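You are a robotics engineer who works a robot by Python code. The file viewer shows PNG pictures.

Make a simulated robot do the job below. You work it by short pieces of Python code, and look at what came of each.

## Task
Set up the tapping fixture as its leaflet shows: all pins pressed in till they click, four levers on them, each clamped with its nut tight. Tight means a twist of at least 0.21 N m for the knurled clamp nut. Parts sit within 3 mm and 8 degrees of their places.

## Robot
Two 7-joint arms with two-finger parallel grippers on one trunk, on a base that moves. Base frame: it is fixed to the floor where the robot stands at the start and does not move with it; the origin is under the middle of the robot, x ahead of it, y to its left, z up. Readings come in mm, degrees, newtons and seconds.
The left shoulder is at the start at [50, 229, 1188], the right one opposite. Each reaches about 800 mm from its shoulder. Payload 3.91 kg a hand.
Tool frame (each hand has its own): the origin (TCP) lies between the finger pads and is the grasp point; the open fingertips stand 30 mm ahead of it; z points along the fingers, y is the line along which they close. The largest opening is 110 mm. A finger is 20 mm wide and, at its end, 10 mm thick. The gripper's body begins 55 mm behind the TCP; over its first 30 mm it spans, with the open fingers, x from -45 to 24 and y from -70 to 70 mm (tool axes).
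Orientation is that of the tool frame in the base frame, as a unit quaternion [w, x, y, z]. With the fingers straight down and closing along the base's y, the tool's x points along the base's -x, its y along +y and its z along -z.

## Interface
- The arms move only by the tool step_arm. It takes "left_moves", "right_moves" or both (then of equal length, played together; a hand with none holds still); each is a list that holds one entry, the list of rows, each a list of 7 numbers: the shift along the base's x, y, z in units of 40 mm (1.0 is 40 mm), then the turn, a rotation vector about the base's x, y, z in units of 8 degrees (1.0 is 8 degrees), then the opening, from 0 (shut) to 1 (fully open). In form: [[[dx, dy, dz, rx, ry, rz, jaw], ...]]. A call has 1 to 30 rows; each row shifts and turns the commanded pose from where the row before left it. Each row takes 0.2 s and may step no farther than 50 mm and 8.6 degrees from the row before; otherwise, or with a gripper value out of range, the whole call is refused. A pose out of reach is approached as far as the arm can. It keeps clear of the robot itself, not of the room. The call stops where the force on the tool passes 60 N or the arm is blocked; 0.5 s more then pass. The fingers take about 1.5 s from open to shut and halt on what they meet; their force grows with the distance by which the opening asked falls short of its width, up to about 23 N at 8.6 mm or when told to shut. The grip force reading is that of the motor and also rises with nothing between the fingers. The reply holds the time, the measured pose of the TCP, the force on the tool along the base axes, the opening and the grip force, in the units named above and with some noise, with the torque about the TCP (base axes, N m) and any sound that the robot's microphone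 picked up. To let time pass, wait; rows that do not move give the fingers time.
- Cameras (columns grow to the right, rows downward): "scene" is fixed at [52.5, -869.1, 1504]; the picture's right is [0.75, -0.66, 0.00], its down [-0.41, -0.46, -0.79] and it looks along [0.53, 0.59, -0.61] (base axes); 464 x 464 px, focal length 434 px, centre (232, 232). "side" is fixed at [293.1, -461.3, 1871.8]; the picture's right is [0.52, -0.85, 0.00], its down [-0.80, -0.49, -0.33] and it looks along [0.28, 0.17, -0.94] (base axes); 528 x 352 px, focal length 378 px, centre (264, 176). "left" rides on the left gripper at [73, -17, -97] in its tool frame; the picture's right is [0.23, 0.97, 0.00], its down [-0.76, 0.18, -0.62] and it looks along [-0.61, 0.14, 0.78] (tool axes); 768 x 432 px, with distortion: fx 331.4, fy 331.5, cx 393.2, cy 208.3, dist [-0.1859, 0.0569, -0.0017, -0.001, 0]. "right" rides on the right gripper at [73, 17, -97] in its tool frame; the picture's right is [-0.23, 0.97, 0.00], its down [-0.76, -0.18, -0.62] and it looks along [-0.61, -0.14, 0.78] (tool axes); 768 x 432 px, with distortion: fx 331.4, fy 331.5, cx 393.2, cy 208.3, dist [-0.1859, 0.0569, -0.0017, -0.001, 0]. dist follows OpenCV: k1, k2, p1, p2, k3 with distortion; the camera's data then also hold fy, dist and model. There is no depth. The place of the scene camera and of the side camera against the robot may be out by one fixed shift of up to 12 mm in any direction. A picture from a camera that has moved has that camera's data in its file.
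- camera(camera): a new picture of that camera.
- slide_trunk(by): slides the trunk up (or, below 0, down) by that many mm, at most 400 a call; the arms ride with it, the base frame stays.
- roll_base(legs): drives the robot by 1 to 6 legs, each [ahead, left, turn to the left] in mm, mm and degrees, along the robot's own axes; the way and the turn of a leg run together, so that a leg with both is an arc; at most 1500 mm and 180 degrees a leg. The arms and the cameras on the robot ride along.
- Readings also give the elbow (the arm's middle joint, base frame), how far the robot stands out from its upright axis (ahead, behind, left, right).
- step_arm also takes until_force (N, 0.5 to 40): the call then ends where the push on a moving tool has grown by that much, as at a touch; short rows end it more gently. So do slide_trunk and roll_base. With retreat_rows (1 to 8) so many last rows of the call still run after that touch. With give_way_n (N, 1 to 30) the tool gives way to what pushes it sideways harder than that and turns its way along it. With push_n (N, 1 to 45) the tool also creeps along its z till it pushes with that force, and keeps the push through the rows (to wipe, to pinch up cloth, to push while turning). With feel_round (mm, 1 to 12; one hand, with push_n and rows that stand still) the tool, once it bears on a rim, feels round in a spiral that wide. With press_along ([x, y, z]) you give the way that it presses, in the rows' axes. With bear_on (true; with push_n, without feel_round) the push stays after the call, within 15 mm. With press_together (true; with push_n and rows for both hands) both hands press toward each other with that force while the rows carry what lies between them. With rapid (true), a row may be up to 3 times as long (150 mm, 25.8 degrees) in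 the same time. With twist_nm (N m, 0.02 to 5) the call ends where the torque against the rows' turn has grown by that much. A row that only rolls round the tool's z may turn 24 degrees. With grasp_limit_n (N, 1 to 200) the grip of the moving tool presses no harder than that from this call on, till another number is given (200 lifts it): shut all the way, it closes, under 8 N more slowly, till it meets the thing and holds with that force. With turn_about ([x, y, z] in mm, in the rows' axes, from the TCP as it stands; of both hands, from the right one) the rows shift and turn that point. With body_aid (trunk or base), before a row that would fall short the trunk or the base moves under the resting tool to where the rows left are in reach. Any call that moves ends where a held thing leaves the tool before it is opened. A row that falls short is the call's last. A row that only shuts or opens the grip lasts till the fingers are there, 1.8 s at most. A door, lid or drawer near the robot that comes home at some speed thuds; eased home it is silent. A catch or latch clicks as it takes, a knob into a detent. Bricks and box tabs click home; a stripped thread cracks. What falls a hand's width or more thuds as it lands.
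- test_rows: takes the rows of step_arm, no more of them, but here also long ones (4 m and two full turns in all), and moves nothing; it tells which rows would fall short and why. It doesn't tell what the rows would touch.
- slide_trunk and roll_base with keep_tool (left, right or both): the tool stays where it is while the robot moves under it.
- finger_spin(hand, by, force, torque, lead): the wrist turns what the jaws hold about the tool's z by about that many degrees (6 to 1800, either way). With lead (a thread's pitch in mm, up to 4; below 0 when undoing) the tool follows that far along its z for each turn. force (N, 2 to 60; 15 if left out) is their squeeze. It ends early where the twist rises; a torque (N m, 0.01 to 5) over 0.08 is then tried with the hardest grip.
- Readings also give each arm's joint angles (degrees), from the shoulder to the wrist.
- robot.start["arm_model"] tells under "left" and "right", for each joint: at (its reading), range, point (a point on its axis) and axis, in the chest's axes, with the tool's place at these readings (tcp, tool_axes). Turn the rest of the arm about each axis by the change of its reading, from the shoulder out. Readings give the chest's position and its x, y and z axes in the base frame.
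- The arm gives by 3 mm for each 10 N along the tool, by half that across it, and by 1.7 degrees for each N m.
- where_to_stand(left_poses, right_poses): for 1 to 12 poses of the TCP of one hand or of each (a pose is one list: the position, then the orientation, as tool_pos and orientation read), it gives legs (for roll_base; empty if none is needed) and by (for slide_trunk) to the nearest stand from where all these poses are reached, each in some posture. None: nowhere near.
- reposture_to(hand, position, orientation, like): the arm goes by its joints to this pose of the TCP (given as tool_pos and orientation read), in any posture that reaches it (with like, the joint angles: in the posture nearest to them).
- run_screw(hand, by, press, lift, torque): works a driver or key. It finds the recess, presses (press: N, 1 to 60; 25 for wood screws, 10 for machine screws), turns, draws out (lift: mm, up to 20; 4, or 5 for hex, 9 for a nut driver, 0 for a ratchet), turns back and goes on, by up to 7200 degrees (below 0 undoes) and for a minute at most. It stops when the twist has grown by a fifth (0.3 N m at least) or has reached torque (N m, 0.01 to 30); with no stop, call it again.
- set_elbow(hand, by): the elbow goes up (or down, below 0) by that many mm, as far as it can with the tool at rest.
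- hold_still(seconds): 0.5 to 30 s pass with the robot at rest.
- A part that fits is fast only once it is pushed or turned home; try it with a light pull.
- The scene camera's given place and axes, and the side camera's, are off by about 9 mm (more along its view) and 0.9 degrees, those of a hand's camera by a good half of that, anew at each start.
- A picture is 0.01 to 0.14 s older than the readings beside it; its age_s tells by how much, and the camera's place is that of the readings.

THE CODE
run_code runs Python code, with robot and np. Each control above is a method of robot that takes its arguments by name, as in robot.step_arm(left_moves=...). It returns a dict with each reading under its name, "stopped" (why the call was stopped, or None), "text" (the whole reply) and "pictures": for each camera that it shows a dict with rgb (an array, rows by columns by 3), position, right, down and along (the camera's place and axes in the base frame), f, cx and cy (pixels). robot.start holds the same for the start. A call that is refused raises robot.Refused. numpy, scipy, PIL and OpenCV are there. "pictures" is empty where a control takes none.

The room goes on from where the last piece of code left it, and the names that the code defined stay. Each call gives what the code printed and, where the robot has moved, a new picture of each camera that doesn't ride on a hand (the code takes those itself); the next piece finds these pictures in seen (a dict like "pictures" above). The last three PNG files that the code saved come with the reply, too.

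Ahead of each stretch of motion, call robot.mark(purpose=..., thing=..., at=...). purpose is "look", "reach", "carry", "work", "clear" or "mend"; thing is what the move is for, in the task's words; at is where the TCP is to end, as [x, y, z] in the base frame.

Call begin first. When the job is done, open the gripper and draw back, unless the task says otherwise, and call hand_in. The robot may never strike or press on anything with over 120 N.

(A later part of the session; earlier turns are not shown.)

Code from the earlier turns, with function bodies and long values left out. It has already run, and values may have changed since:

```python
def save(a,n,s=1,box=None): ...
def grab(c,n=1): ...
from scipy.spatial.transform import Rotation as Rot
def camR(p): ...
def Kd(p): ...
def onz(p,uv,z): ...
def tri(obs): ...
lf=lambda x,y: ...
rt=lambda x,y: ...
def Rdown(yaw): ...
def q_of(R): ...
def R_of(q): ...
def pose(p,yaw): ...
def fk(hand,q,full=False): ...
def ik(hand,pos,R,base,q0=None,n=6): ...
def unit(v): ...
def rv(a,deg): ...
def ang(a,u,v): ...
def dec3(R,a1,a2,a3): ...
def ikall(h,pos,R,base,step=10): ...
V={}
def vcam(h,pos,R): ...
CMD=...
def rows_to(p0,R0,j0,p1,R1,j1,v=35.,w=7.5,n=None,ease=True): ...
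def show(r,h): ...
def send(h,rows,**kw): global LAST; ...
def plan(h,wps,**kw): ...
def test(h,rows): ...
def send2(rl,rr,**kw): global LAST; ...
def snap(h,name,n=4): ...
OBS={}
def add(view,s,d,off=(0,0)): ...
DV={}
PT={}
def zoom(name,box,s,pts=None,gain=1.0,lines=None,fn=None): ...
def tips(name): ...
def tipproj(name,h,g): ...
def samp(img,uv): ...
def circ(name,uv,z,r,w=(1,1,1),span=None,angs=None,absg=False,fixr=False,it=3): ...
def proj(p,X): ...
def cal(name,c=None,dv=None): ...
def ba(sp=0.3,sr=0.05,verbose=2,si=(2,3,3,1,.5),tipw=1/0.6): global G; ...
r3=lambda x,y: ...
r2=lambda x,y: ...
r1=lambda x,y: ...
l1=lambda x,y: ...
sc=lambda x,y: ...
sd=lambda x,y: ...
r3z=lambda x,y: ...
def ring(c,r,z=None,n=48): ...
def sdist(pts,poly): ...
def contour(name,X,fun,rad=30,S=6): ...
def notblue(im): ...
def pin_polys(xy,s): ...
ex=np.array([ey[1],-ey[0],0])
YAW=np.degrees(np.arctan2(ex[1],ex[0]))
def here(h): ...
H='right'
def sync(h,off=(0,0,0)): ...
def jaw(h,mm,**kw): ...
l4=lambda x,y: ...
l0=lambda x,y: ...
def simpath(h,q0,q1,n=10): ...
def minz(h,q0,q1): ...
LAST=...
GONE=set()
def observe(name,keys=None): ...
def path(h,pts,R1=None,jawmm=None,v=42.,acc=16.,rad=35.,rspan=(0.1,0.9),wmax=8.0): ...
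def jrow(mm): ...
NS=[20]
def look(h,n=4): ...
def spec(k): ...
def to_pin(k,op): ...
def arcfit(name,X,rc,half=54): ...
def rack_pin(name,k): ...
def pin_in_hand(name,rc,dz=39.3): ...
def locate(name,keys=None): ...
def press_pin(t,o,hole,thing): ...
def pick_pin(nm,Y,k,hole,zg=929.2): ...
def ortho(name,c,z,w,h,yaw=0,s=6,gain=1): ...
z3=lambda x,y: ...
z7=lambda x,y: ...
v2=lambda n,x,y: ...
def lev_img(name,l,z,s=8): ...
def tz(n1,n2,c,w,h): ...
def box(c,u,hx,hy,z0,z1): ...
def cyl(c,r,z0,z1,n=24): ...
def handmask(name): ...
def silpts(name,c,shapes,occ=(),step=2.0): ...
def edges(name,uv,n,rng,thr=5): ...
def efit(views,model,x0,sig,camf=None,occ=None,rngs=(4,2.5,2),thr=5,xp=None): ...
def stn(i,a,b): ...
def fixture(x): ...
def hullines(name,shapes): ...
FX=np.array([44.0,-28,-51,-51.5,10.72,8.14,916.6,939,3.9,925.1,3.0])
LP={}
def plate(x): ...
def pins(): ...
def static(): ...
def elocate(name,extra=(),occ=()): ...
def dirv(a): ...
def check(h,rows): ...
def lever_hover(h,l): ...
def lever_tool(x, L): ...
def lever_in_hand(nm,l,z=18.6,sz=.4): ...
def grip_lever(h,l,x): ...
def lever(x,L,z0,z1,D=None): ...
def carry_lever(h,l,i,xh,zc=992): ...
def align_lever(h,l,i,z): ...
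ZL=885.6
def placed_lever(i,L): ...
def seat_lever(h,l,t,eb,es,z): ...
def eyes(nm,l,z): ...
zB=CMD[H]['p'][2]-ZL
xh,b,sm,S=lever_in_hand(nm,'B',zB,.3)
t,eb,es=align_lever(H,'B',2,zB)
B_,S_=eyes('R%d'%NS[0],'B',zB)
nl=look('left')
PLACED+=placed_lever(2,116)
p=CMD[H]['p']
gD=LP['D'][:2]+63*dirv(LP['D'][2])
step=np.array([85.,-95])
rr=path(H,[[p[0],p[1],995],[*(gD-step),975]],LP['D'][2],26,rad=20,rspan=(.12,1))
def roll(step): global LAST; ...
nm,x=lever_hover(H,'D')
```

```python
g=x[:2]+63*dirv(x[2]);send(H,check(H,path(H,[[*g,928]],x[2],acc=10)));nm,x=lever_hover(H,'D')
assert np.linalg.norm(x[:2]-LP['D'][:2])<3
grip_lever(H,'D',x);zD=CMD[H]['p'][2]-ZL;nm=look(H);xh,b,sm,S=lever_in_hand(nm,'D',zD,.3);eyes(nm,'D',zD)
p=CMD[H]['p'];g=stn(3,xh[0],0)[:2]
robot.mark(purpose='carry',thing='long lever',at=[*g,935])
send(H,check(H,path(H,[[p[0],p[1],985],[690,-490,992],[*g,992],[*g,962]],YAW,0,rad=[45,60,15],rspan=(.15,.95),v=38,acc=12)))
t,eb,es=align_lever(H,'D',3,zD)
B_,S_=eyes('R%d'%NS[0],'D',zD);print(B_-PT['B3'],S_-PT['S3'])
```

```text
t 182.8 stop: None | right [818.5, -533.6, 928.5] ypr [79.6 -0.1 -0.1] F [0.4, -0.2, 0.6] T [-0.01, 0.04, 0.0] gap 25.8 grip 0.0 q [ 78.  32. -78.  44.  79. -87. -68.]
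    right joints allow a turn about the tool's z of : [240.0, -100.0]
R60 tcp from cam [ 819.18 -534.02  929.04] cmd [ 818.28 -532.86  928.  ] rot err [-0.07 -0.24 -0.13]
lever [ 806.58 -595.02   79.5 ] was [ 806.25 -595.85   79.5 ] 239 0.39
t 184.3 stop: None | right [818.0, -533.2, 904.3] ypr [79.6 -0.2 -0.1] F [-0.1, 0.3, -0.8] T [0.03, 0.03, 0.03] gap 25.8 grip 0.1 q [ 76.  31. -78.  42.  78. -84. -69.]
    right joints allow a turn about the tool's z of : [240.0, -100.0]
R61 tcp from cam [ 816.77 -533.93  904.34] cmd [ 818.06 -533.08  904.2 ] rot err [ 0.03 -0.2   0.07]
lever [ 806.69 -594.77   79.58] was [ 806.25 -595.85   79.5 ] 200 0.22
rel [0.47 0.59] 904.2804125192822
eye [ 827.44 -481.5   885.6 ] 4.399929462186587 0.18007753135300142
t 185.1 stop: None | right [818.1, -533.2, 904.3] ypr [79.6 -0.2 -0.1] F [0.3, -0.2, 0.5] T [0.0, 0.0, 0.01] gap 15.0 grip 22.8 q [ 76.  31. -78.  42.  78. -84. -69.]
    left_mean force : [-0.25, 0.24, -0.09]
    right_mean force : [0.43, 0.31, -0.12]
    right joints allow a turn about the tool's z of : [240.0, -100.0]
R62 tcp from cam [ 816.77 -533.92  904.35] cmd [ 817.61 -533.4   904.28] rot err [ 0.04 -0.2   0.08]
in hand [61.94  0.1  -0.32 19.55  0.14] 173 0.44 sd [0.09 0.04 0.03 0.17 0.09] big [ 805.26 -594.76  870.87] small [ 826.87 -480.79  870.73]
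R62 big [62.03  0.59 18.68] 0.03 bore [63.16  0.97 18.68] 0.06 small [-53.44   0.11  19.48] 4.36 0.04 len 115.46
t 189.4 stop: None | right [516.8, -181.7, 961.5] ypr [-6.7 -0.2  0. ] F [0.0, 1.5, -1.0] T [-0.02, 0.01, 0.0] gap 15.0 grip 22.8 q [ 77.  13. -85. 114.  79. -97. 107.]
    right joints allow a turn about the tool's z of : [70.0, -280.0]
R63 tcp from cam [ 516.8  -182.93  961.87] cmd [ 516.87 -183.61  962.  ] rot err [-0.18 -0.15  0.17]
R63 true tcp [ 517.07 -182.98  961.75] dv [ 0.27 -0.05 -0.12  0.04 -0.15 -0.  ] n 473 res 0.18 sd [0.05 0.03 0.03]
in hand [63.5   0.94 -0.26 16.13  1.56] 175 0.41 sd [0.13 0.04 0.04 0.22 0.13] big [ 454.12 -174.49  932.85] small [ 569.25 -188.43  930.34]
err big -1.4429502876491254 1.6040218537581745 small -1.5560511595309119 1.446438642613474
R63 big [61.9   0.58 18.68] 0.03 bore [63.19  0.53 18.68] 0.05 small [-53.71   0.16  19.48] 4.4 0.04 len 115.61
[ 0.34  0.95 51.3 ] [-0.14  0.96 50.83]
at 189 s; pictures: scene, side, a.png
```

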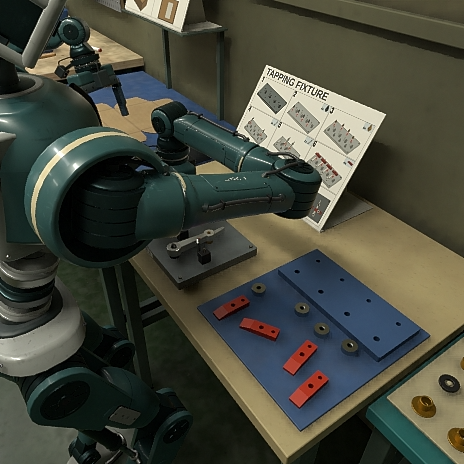

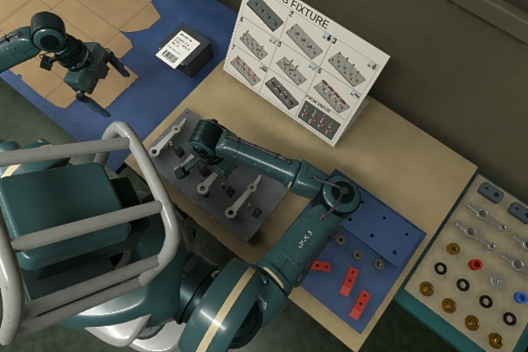

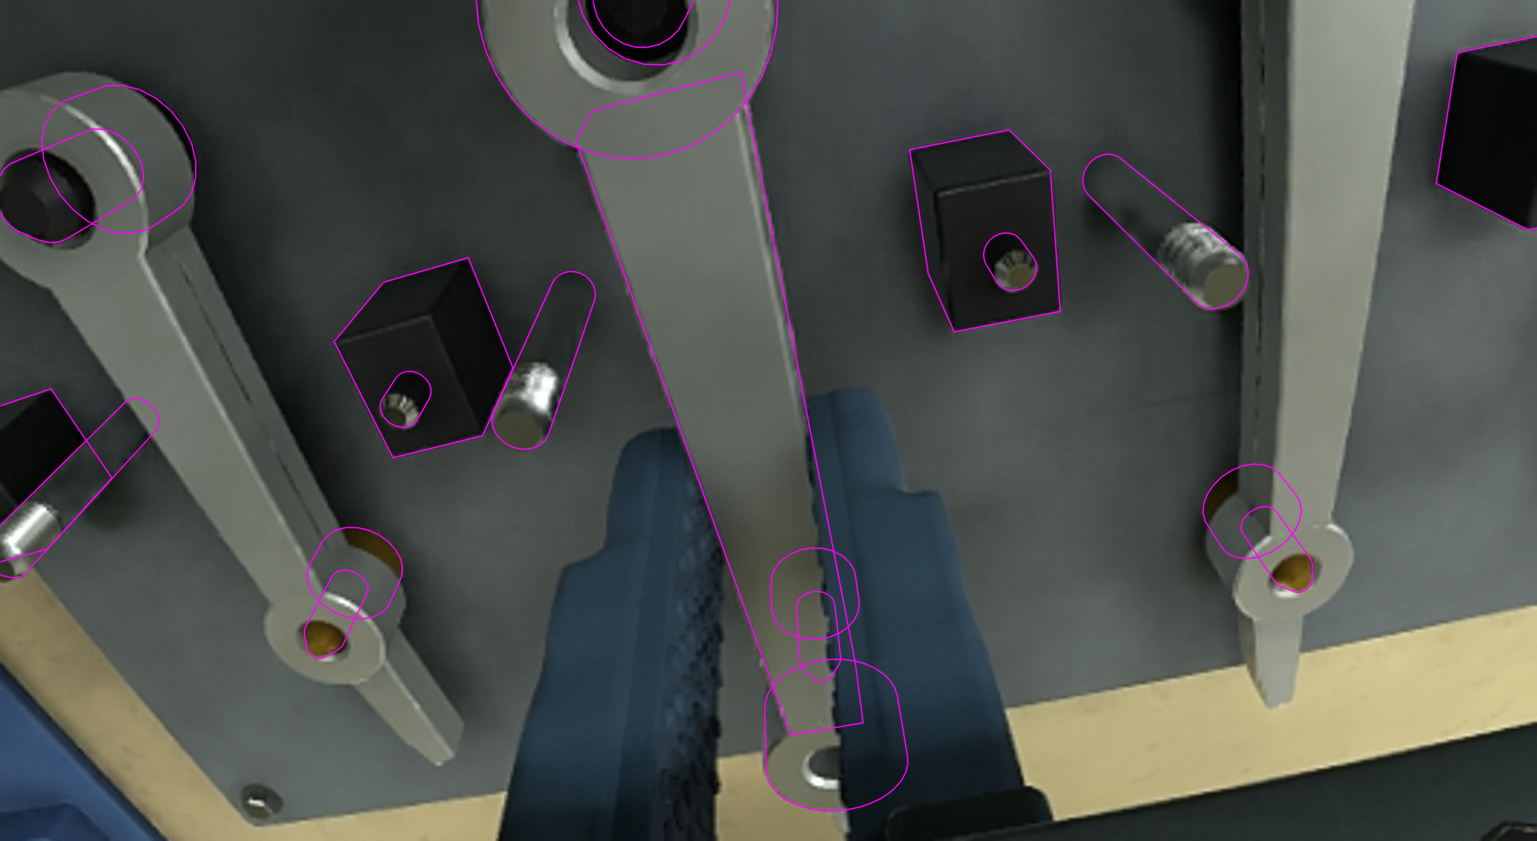

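```python
dz=seat_lever(H,'D',t,np.array([.1,1.0,0]),np.array([-.1,1.0,0]),zD)
SP={}
for i in '1234':
    d=PT['c%sh'%i]-PT['c%sm'%i];SP[i]=np.r_[PT['c%sm'%i][:2],np.degrees(np.arctan2(d[1],d[0]))];print(i,SP[i],np.linalg.norm(d),PT['c%sm'%i][2])
    for k in 'mh': print('   free z',k,tri([(cal(v),OBS[v,kk]) for (v,kk) in OBS if kk=='c'+i+k])[0][2].round(2))
save(np.vstack([np.hstack([ortho('R1',SP[i][:2],886.9,100,44,SP[i][2],7),ortho('R8',SP[i][:2],886.9,100,44,SP[i][2],7)]) for i in '1234']),'b.png')
zoom('R9',(0,130,200,310),7,fn='c.png',gain=1.4);
```

```text
t 192.2 stop: stopped in row 11 (right hand): the force on the tool changed by as much as was asked; the commanded pose now lies on the row's line, as far along as the tool got | right [516.5, -183.2, 936.1] ypr [-6.7 -0.2  0. ] F [-0.1, 0.6, 1.4] T [0.0, 0.02, -0.01] gap 15.0 grip 23.1 q [ 74.  14. -88. 114.  75. -95. 106.]
    right joints allow a turn about the tool's z of : [70.0, -280.0]
    stopped in row 11 (right hand) : the force on the tool changed by as much as was asked; the commanded pose now lies on the row's line, as far along as the tool got
R64 tcp from cam [ 516.41 -184.18  935.98] cmd [ 517.08 -183.98  929.28] rot err [-0.1  -0.19  0.26]
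R64 true tcp [ 516.9  -184.11  935.57] dv [ 0.5   0.07 -0.4  -0.01 -0.04 -0.06] n 568 res 0.21 sd [0.02 0.02 0.02]
in hand [64.25  0.91 -0.48 15.15  2.28] 170 0.28 sd [0.11 0.03 0.03 0.17 0.1 ] big [ 453.12 -175.35  908.47] small [ 568.16 -189.66  904.34]
seat z wanted 935.2804125192822 is 935.5744093187702
1 [ 447.43 -453.95   -6.59] 23.024537380825798 886.6117034249651
   free z m 886.46
   free z h 886.64
2 [ 450.29 -528.21  -67.45] 23.010938752297637 886.6117791024722
   free z m 886.65
   free z h 886.63
3 [ 461.3  -616.08    5.93] 23.001498689499336 886.711120272051
   free z m 886.77
   free z h 886.59
4 [ 425.69 -665.64    0.18] 23.037798007645645 886.7052491239943
   free z m 886.81
   free z h 886.64
at 192 s; pictures: scene, side, a.png, b.png, c.png
```

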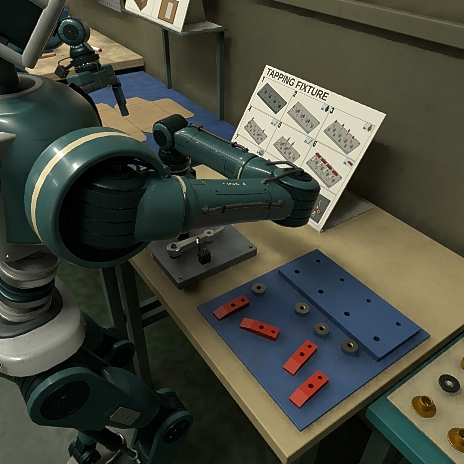

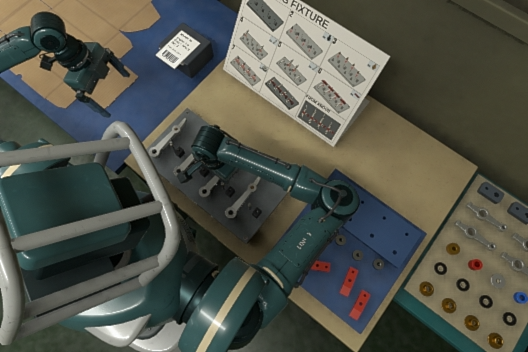

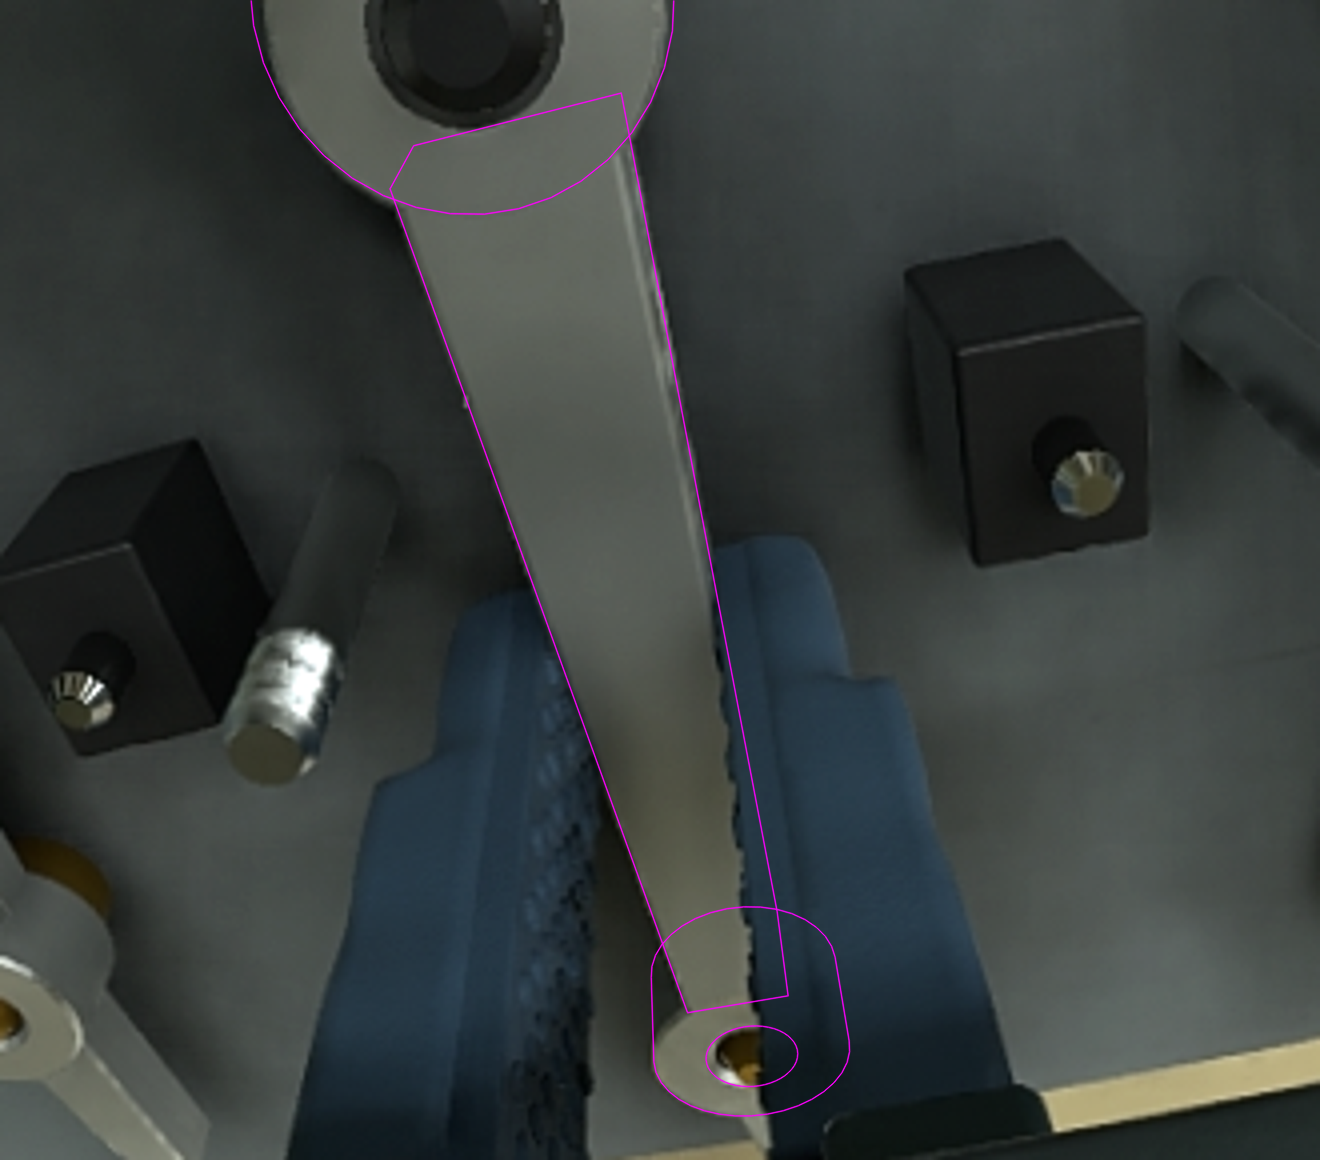

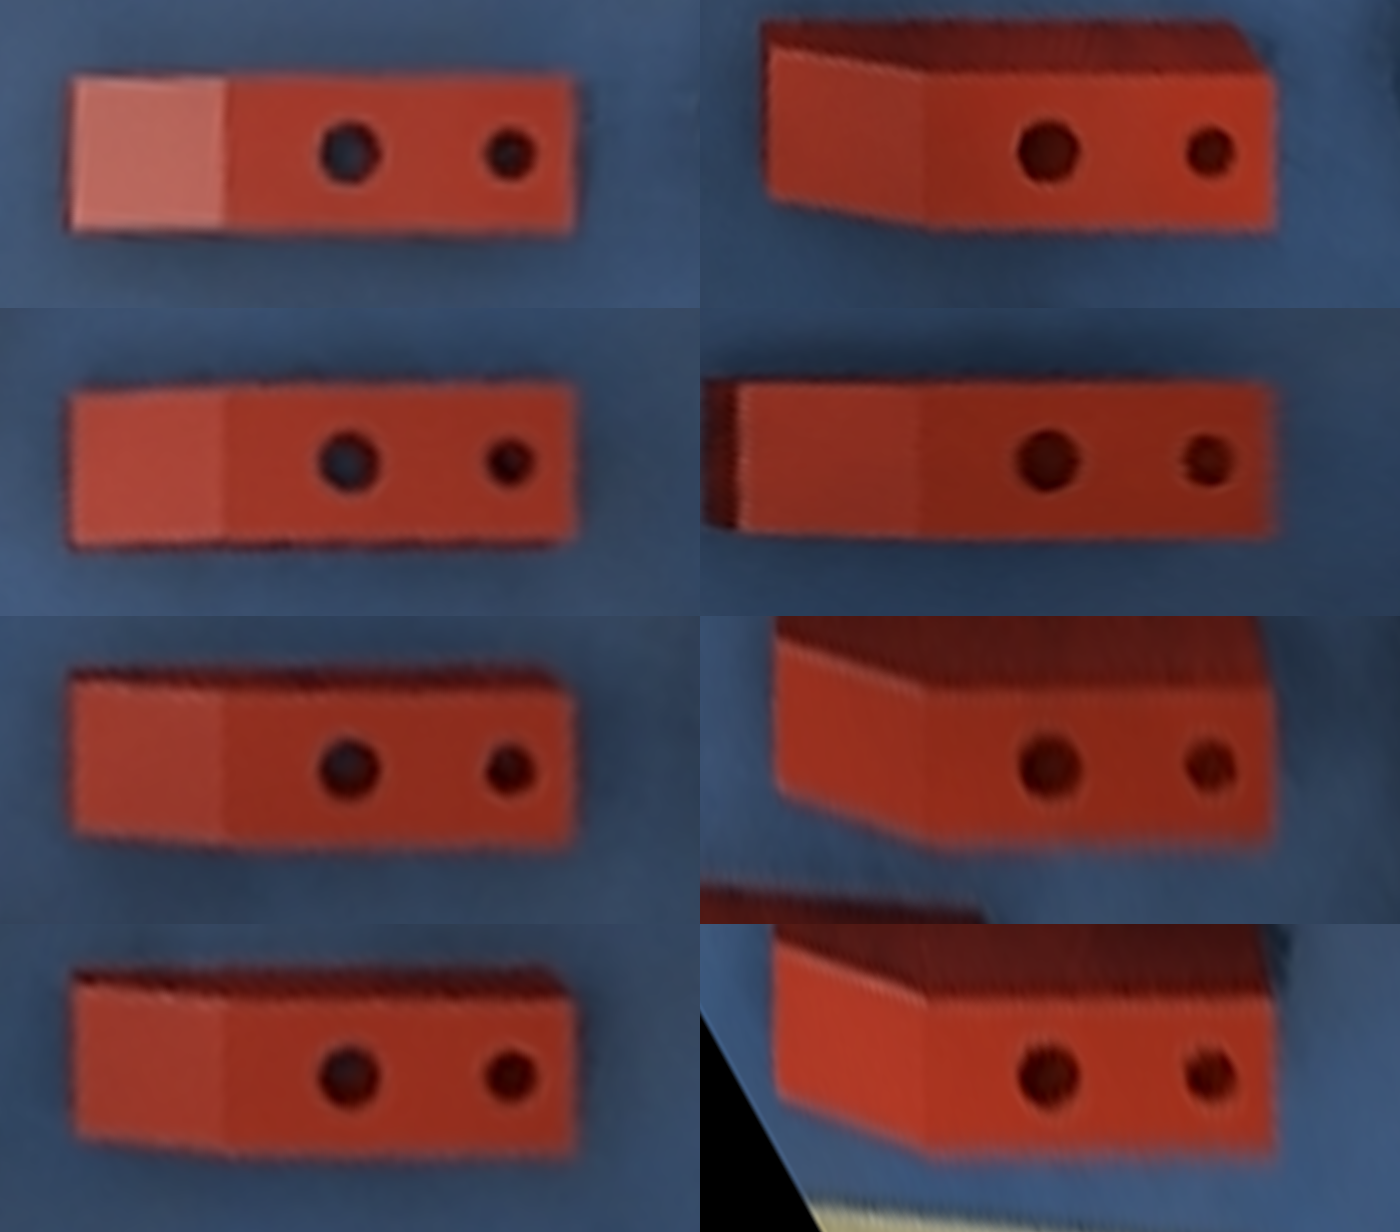

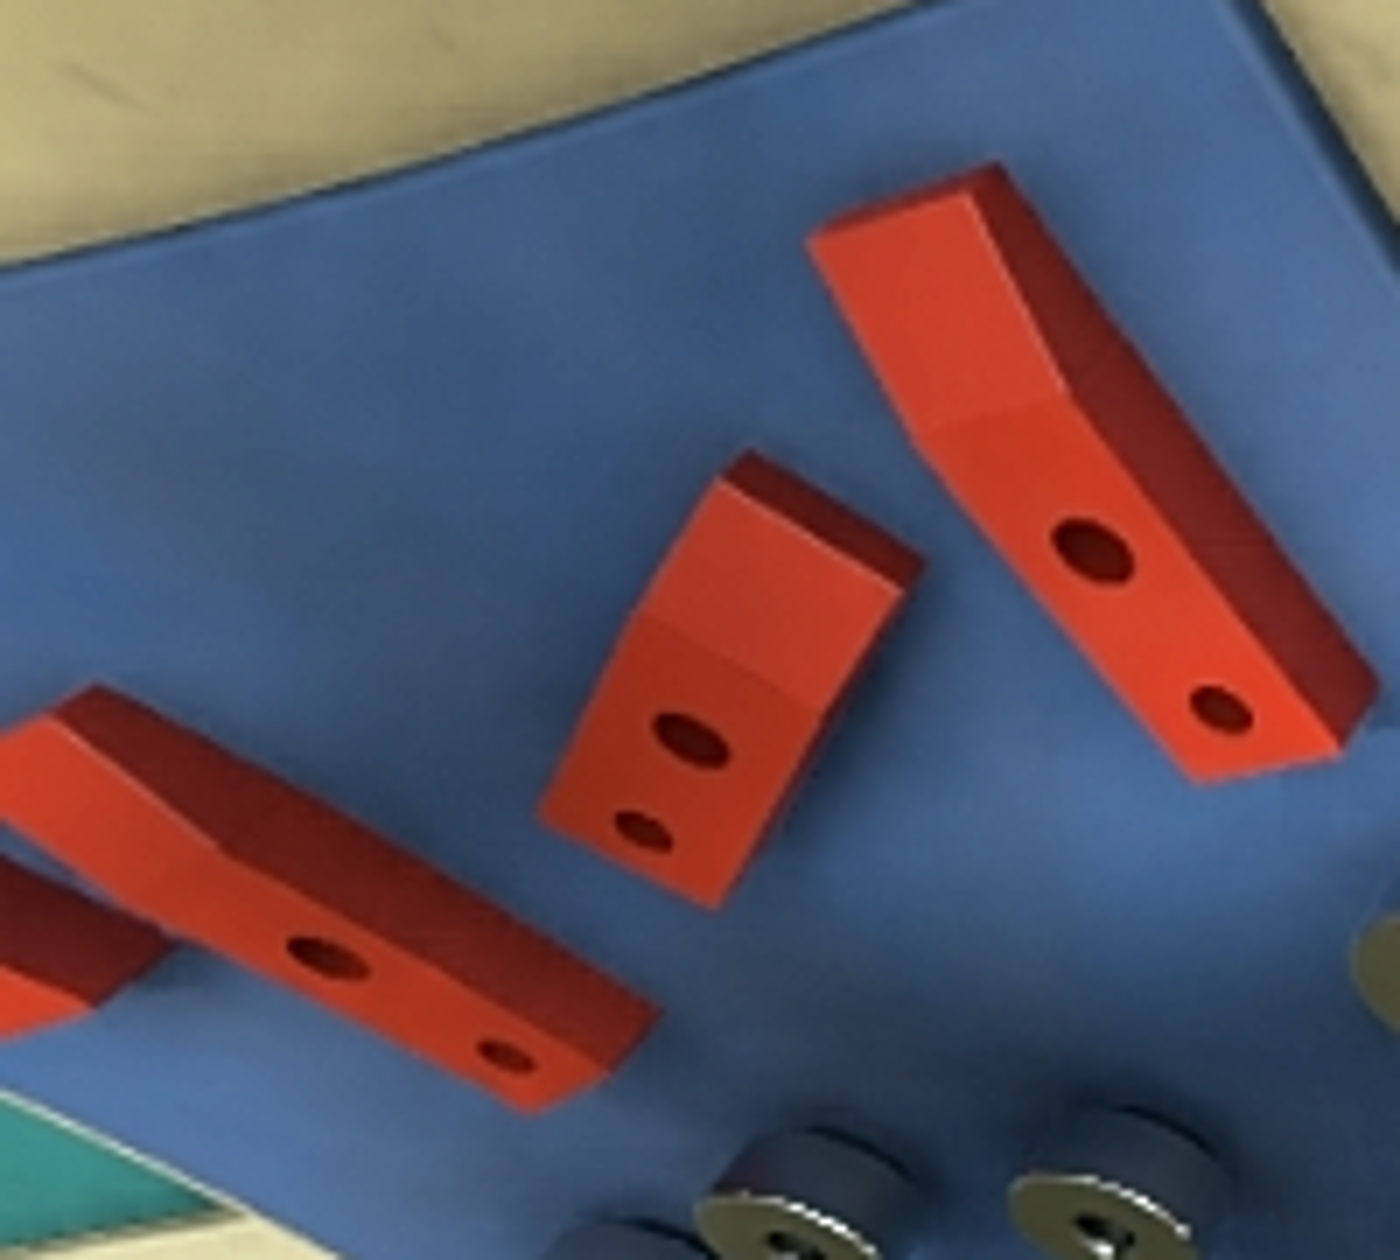

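```python
PLACED+=placed_lever(3,116)
def strap(x,ztop,D=None):
    D=SD_ if D is None else D;a0,a1,w,th,a2,tn=D
    u=np.r_[dirv(x[2]),0];v=np.array([-u[1],u[0],0]);b=np.r_[x[:2],ztop]
    return [np.array([b+a*u+s*w*v+[0,0,z] for a,z in ((a0,-th),(a0,-th+tn),(a2,0),(a1,0),(a1,-th)) for s in (1,-1)])]
r_=efit(['R8','R9','R10','R22','R2','R1','SC'],lambda D:sum([strap(SP[i],886.65,D) for i in '1234'],[]),[-40,32,11,12,-18,6],np.ones(6)*2);print(r_);SD_=r_[0]
for i in (1,2,3,4):
    o_,d=ikall(H,[*stn(i,44,-28)[:2],950],Rdown(YAW-90),(45,-45,0,1188));o_=[s for s in o_ if s[1][5]<0 and s[1][0]>0 and s[1][2]<0];print(i,round(d),min(o_,key=lambda s:abs(s[1][0]-78))[1].round())
robot.mark(purpose='clear',thing='long lever',at=[*CMD[H]['p'][:2],990])
jaw(H,20.5);p=CMD[H]['p']
rr=path(H,[[p[0],p[1],990],[505,-235,992]],YAW,31,rad=15,acc=12)
for r_ in rr[:3]: r_[6]=20.5/110
send(H,check(H,rr))
robot.mark(purpose='reach',thing='clamp strap',at=[*SP['1'][:2],907])
r=robot.roll_base(legs=[[-155.,154.,0.]],keep_tool='right');LAST=r;show(r,H);print(r['chest position'],r['left_tool_pos'])
print(CMD[H]['p'],sync(H),(CMD[H]['R']*Rdown(YAW).inv()).as_rotvec(degrees=True));sync('left')
```

```text
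(array([-38.74,  32.04,  11.01,  11.03, -16.73,   5.87]), 1863, 0.14, array([0.03, 0.02, 0.01, 0.02, 0.26, 0.07]))
1 492 [ 77.   9. -81.  80.  76. -95. 167.]
2 443 [ 80.  26. -85.  95.  81. -91. 165.]
3 409 [ 74.  41. -78. 104.  79. -94. 158.]
4 394 [ 77.  56. -82. 107.  82. -89. 148.]
t 192.7 stop: None | right [516.5, -183.2, 936.1] ypr [-6.9 -0.4 -0.1] F [0.4, -1.0, 0.3] T [-0.01, 0.0, 0.0] gap 20.1 grip 0.1 q [ 74.  14. -88. 114.  75. -95. 106.]
    left_mean force : [-0.01, -0.11, 0.0]
    right_mean force : [0.39, 0.33, -0.05]
    right joints allow a turn about the tool's z of : [70.0, -280.0]
t 194.4 stop: None | right [504.3, -234.5, 992.2] ypr [-6.9 -0.1 -0.1] F [0.5, 0.1, -0.3] T [0.02, 0.01, 0.02] gap 31.1 grip 0.0 q [ 82.  23. -83. 124.  85. -97. 108.]
    right joints allow a turn about the tool's z of : [60.0, -280.0]
t 199.6 stop: None | right [504.6, -234.7, 992.8] ypr [-7.  -0.1 -0.1] F [-0.1, -1.1, -0.3] T [-0.02, 0.01, -0.03] gap 31.1 grip 0.0 q [ 82.  44. -81. 103.  85. -95.  65.]
[45.3, -46.1, 1188.1] [370.1, 278.7, 1071.1]
[ 505. -235.  992.] [ 504.25 -235.2   993.21] [-0.2 -0.1 -0.2]
at 200 s; pictures: scene, side
```

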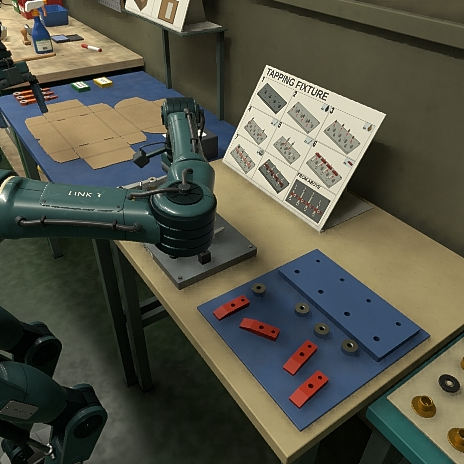

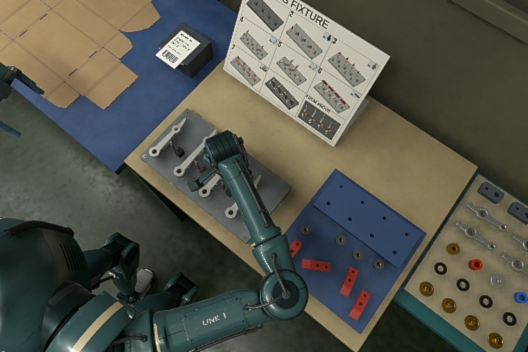

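```python
BASE=(45,-46,0,1188);ZS=886.65
def strap_holes(nm,X,yaw,z):
    c=cal(nm);out=[]
    for a,r in ((0,4.45),(23,3.5)):
        Xg=np.r_[X[:2]+a*dirv(yaw),z];u,Y,rr,e=circ(nm,proj(c,Xg)[0],z,r,w=(1,0,0),span=2.6,it=4);out.append(Y)
        assert abs(rr-r)<.5 and e<.25,(rr,e)
    d=out[1]-out[0];return out[0],np.degrees(np.arctan2(d[1],d[0])),np.linalg.norm(d)
def strap_look(i):
    nm=look(H);GONE.update(['c%sm'%i,'c%sh'%i]);t=locate(nm)
    m,yaw,L=strap_holes(nm,SP[i],SP[i][2],ZS);print('strap',m,yaw,L,'was',SP[i])
    zoom(nm,(230,0,560,290),4,lines=hullines(nm,strap([*m[:2],yaw],ZS))+[ring(m,4.45)],fn='a.png');return t,m,yaw
def take_strap(i):
    p=CMD[H]['p'];g=SP[i][:2]
    robot.mark(purpose='reach',thing='clamp strap',at=[*g,908])
    if p[2]<980:
        Ltot=35+np.linalg.norm(g-p[:2])+55;rows=path(H,[[p[0],p[1],986],[*g,985],[*g,928]],SP[i][2],31,rad=[15,35],rspan=(25/Ltot,1-20/Ltot))
    else: rows=path(H,[[*g,985],[*g,928]],SP[i][2],31,rad=40)
    send(H,check(H,rows));t,m,yaw=strap_look(i);assert np.linalg.norm(m[:2]-g)<2.5
    CMD[H]['p']=.75*t+.25*CMD[H]['p']
    r=send(H,path(H,[[*m[:2],t[2]-6],[*m[:2],908.1]],yaw,v=5,acc=9,rad=4,rspan=(0,.5)),until_force=4);assert not r['stopped']
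    t,m,yaw=strap_look(i);assert np.linalg.norm((m-t)[:2])<2.5
    CMD[H]['p']=t.copy();r=jaw(H,0);assert 19<r[H+'_finger_gap']<23
    return t[2]-ZS
zs_=take_strap('1');print(zs_)
```

```text
t 201.8 stop: None | right [448.1, -454.2, 929.6] ypr [-6.4 -0.2 -0.2] F [-0.7, 0.5, 0.2] T [0.0, 0.01, -0.03] gap 31.1 grip 0.1 q [ 70.  78. -80. 106.  83. -82.  34.]
    right joints allow a turn about the tool's z of : [130.0, -200.0]
R65 tcp from cam [ 446.66 -455.44  928.38] cmd [ 447.43 -453.95  928.  ] rot err [-0.09 -0.11  0.23]
R65 ['c2h', 'c2m', 'c3h', 'c3m', 'c4h', 'c4m'] true tcp [ 446.89 -455.55  928.72] dv [ 0.23 -0.1   0.34  0.03  0.   -0.06] max px 0.129
strap [ 447.31 -453.72  886.65] -6.730759218062834 23.131427236658478 was [ 447.43 -453.95   -6.59]
t 203.2 stop: None | right [447.1, -453.2, 908.0] ypr [-6.4 -0.2 -0.2] F [0.7, -0.1, 0.2] T [0.0, -0.02, 0.02] gap 31.1 grip 0.0 q [ 71.  77. -85. 105.  82. -78.  34.]
    right joints allow a turn about the tool's z of : [130.0, -200.0]
R66 tcp from cam [ 446.93 -454.53  908.14] cmd [ 447.31 -453.72  908.1 ] rot err [-0.11 -0.07  0.24]
R66 ['c2h', 'c2m', 'c3h', 'c3m', 'c4h', 'c4m'] true tcp [ 447.08 -454.18  907.62] dv [ 0.14  0.35 -0.51  0.01 -0.01  0.01] max px 0.1485
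strap [ 447.43 -453.84  886.65] -6.76282388666097 23.017839394706105 was [ 447.43 -453.95   -6.59]
t 203.7 stop: None | right [447.1, -453.1, 908.0] ypr [-6.4 -0.2 -0.2] F [-0.4, -0.5, 0.2] T [0.03, -0.02, 0.01] gap 21.7 grip 23.6 q [ 71.  77. -85. 105.  82. -78.  34.]
    left_mean force : [-0.26, 0.46, 0.15]
    right_mean force : [0.43, -0.19, -0.05]
    right joints allow a turn about the tool's z of : [130.0, -200.0]
20.974478131203227
at 204 s; pictures: scene, side, a.png
```

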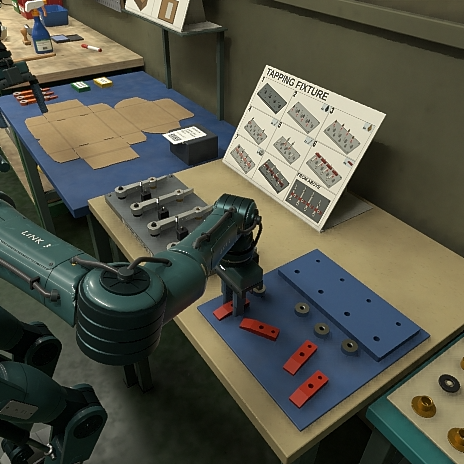

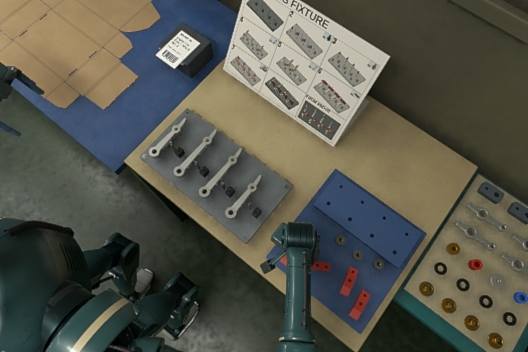

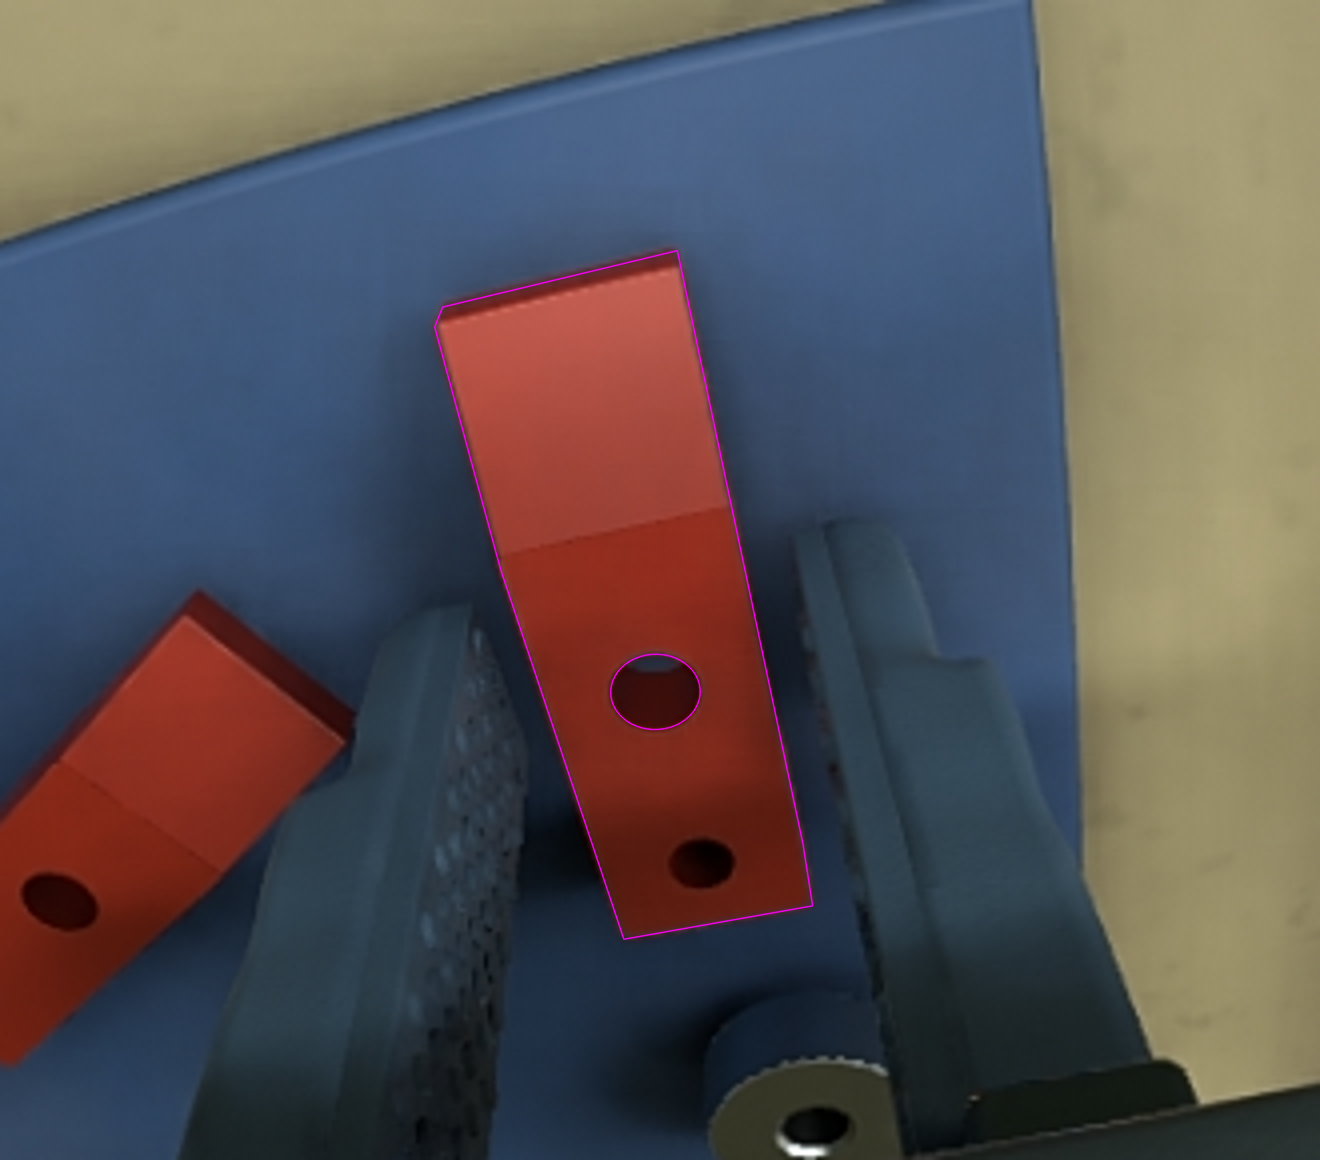

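```python
STR=[]
def seated_levers(): return sum([lever([*PT['B%d'%i][:2],YAW],L,902.6,916.6) for i,L in ((1,88),(2,116),(3,116),(4,88))],[])
def tails(): return [box(stn(i,L+28,1),ex,18,7,903,914) for i,L in ((1,88),(2,116),(3,116),(4,88))]
def strap_align(j,z,draw=True):
    nm=look(H);p=V[nm];DV[nm]=np.r_[(p['meas']-p['tcp'])/2,0,0,0];t=p['tcp']+DV[nm][:3]
    t=elocate(nm,extra=seated_levers()+STR,occ=strap([*t[:2],YAW-90],t[2]-z)+tails())
    m,yaw,L=strap_holes(nm,t,YAW-90,t[2]-z);e=(m-stn(j,44,-28))[:2];print('strap err',e,'yaw err',round(yaw-(YAW-90),2),'L',round(L,2),'top',round(m[2],2))
    zoom(nm,(60,0,730,300),2.3,lines=hullines(nm,strap([*m[:2],yaw],m[2])+fixture(FX)+seated_levers())+[ring(m,4.45)],gain=1.2,fn='a.png');return t,e,yaw-(YAW-90)
def carry_strap(j,z):
    p=CMD[H]['p'];g=stn(j,44,-28)[:2];Ltot=(996-p[2])+np.linalg.norm(g-p[:2])+20
    robot.mark(purpose='carry',thing='clamp strap',at=[*g,949])
    send(H,check(H,path(H,[[p[0],p[1],996],[*g,996],[*g,955+z]],YAW-90,0,rad=[45,15],rspan=(35/Ltot,1-12/Ltot),v=38,acc=12)))
    return strap_align(j,z)
t,e,ey_=carry_strap(1,zs_)
```

```text
t 207.5 stop: None | right [517.3, -24.2, 975.2] ypr [-96.7  -0.2  -0.2] F [-0.4, -1.0, -1.3] T [0.01, 0.0, -0.02] gap 21.7 grip 22.8 q [ 82.   8. -83.  80.  81. -94. 168.]
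    right joints allow a turn about the tool's z of : [0.0, -340.0]
R67 tcp from cam [516.77 -25.64 975.55] cmd [517.61 -26.44 975.97] rot err [0.05 0.25 0.11]
R67 true tcp [517.69 -24.79 975.22] dv [ 0.92  0.84 -0.33 -0.05 -0.07 -0.05] n 307 res 0.33 sd [0.12 0.04 0.08]
strap err [0.07 1.39] yaw err 0.08 L 22.97 top 954.25
at 208 s; pictures: scene, side, a.png
```

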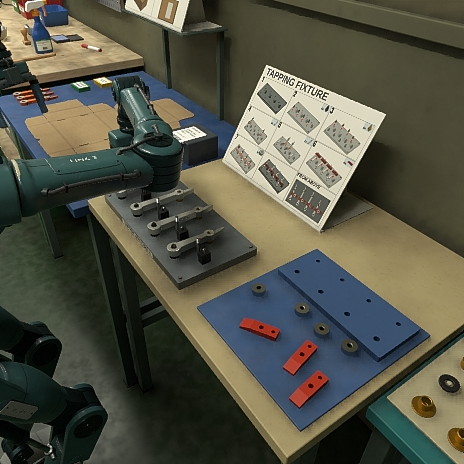

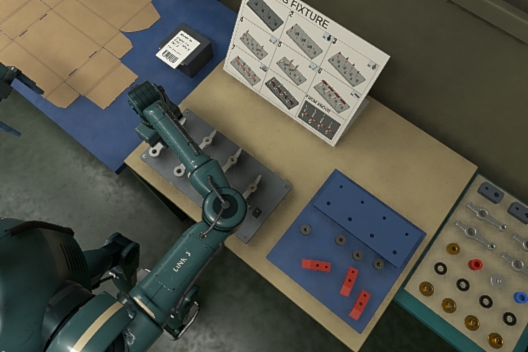

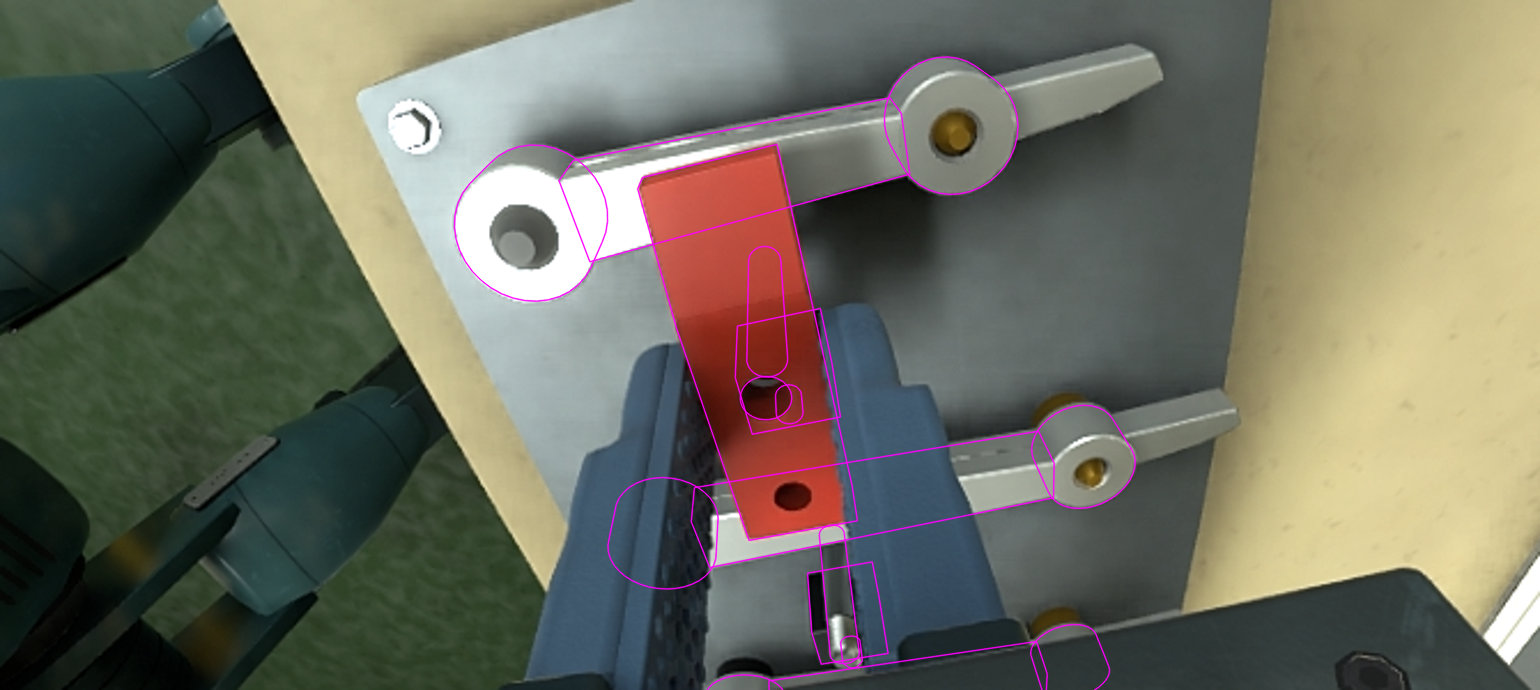

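```python
def seat_strap(j,t,e,dyaw,z):
    CMD[H]['p']=t.copy();zs=927.6+z
    rows=[[-e[0]/40,-e[1]/40,-1/40,0,0,-dyaw/8,0]];D=t[2]-1-(zs-6);n=int(np.ceil(D/3.0));rows+=[[0,0,-D/n/40,0,0,0,0]]*n
    r=send(H,rows,until_force=6);t2,e2,y2=strap_align(j,z);print('seat z wanted',zs,'is',t2[2])
    CMD[H]['p']=t2-[0,0,max(0,r[H+'_contact_force'][2])/2.3];return t2[2]-zs
dz=seat_strap(1,t,e*0.9,ey_,zs_)
```

```text
t 210.6 stop: stopped in row 12 (right hand): the force on the tool changed by as much as was asked; the commanded pose now lies on the row's line, as far along as the tool got | right [518.1, -26.4, 949.1] ypr [-96.6  -0.2  -0.2] F [-0.8, -0.2, 0.6] T [0.0, 0.0, 0.03] gap 21.7 grip 23.2 q [ 79.   8. -84.  80.  79. -92. 167.]
    right joints allow a turn about the tool's z of : [0.0, -340.0]
    stopped in row 12 (right hand) : the force on the tool changed by as much as was asked; the commanded pose now lies on the row's line, as far along as the tool got
R68 tcp from cam [518.17 -25.26 948.51] cmd [517.63 -26.05 942.57] rot err [-0.01  0.21  0.23]
R68 true tcp [518.17 -26.26 948.8 ] dv [-0.   -1.01  0.28 -0.05  0.01  0.  ] n 301 res 0.35 sd [0.06 0.03 0.05]
strap err [ 0.16 -0.11] yaw err 0.99 L 23.01 top 927.82
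seat z wanted 948.5744781312033 is 948.7966795630505
at 211 s; pictures: scene, side, a.png
```

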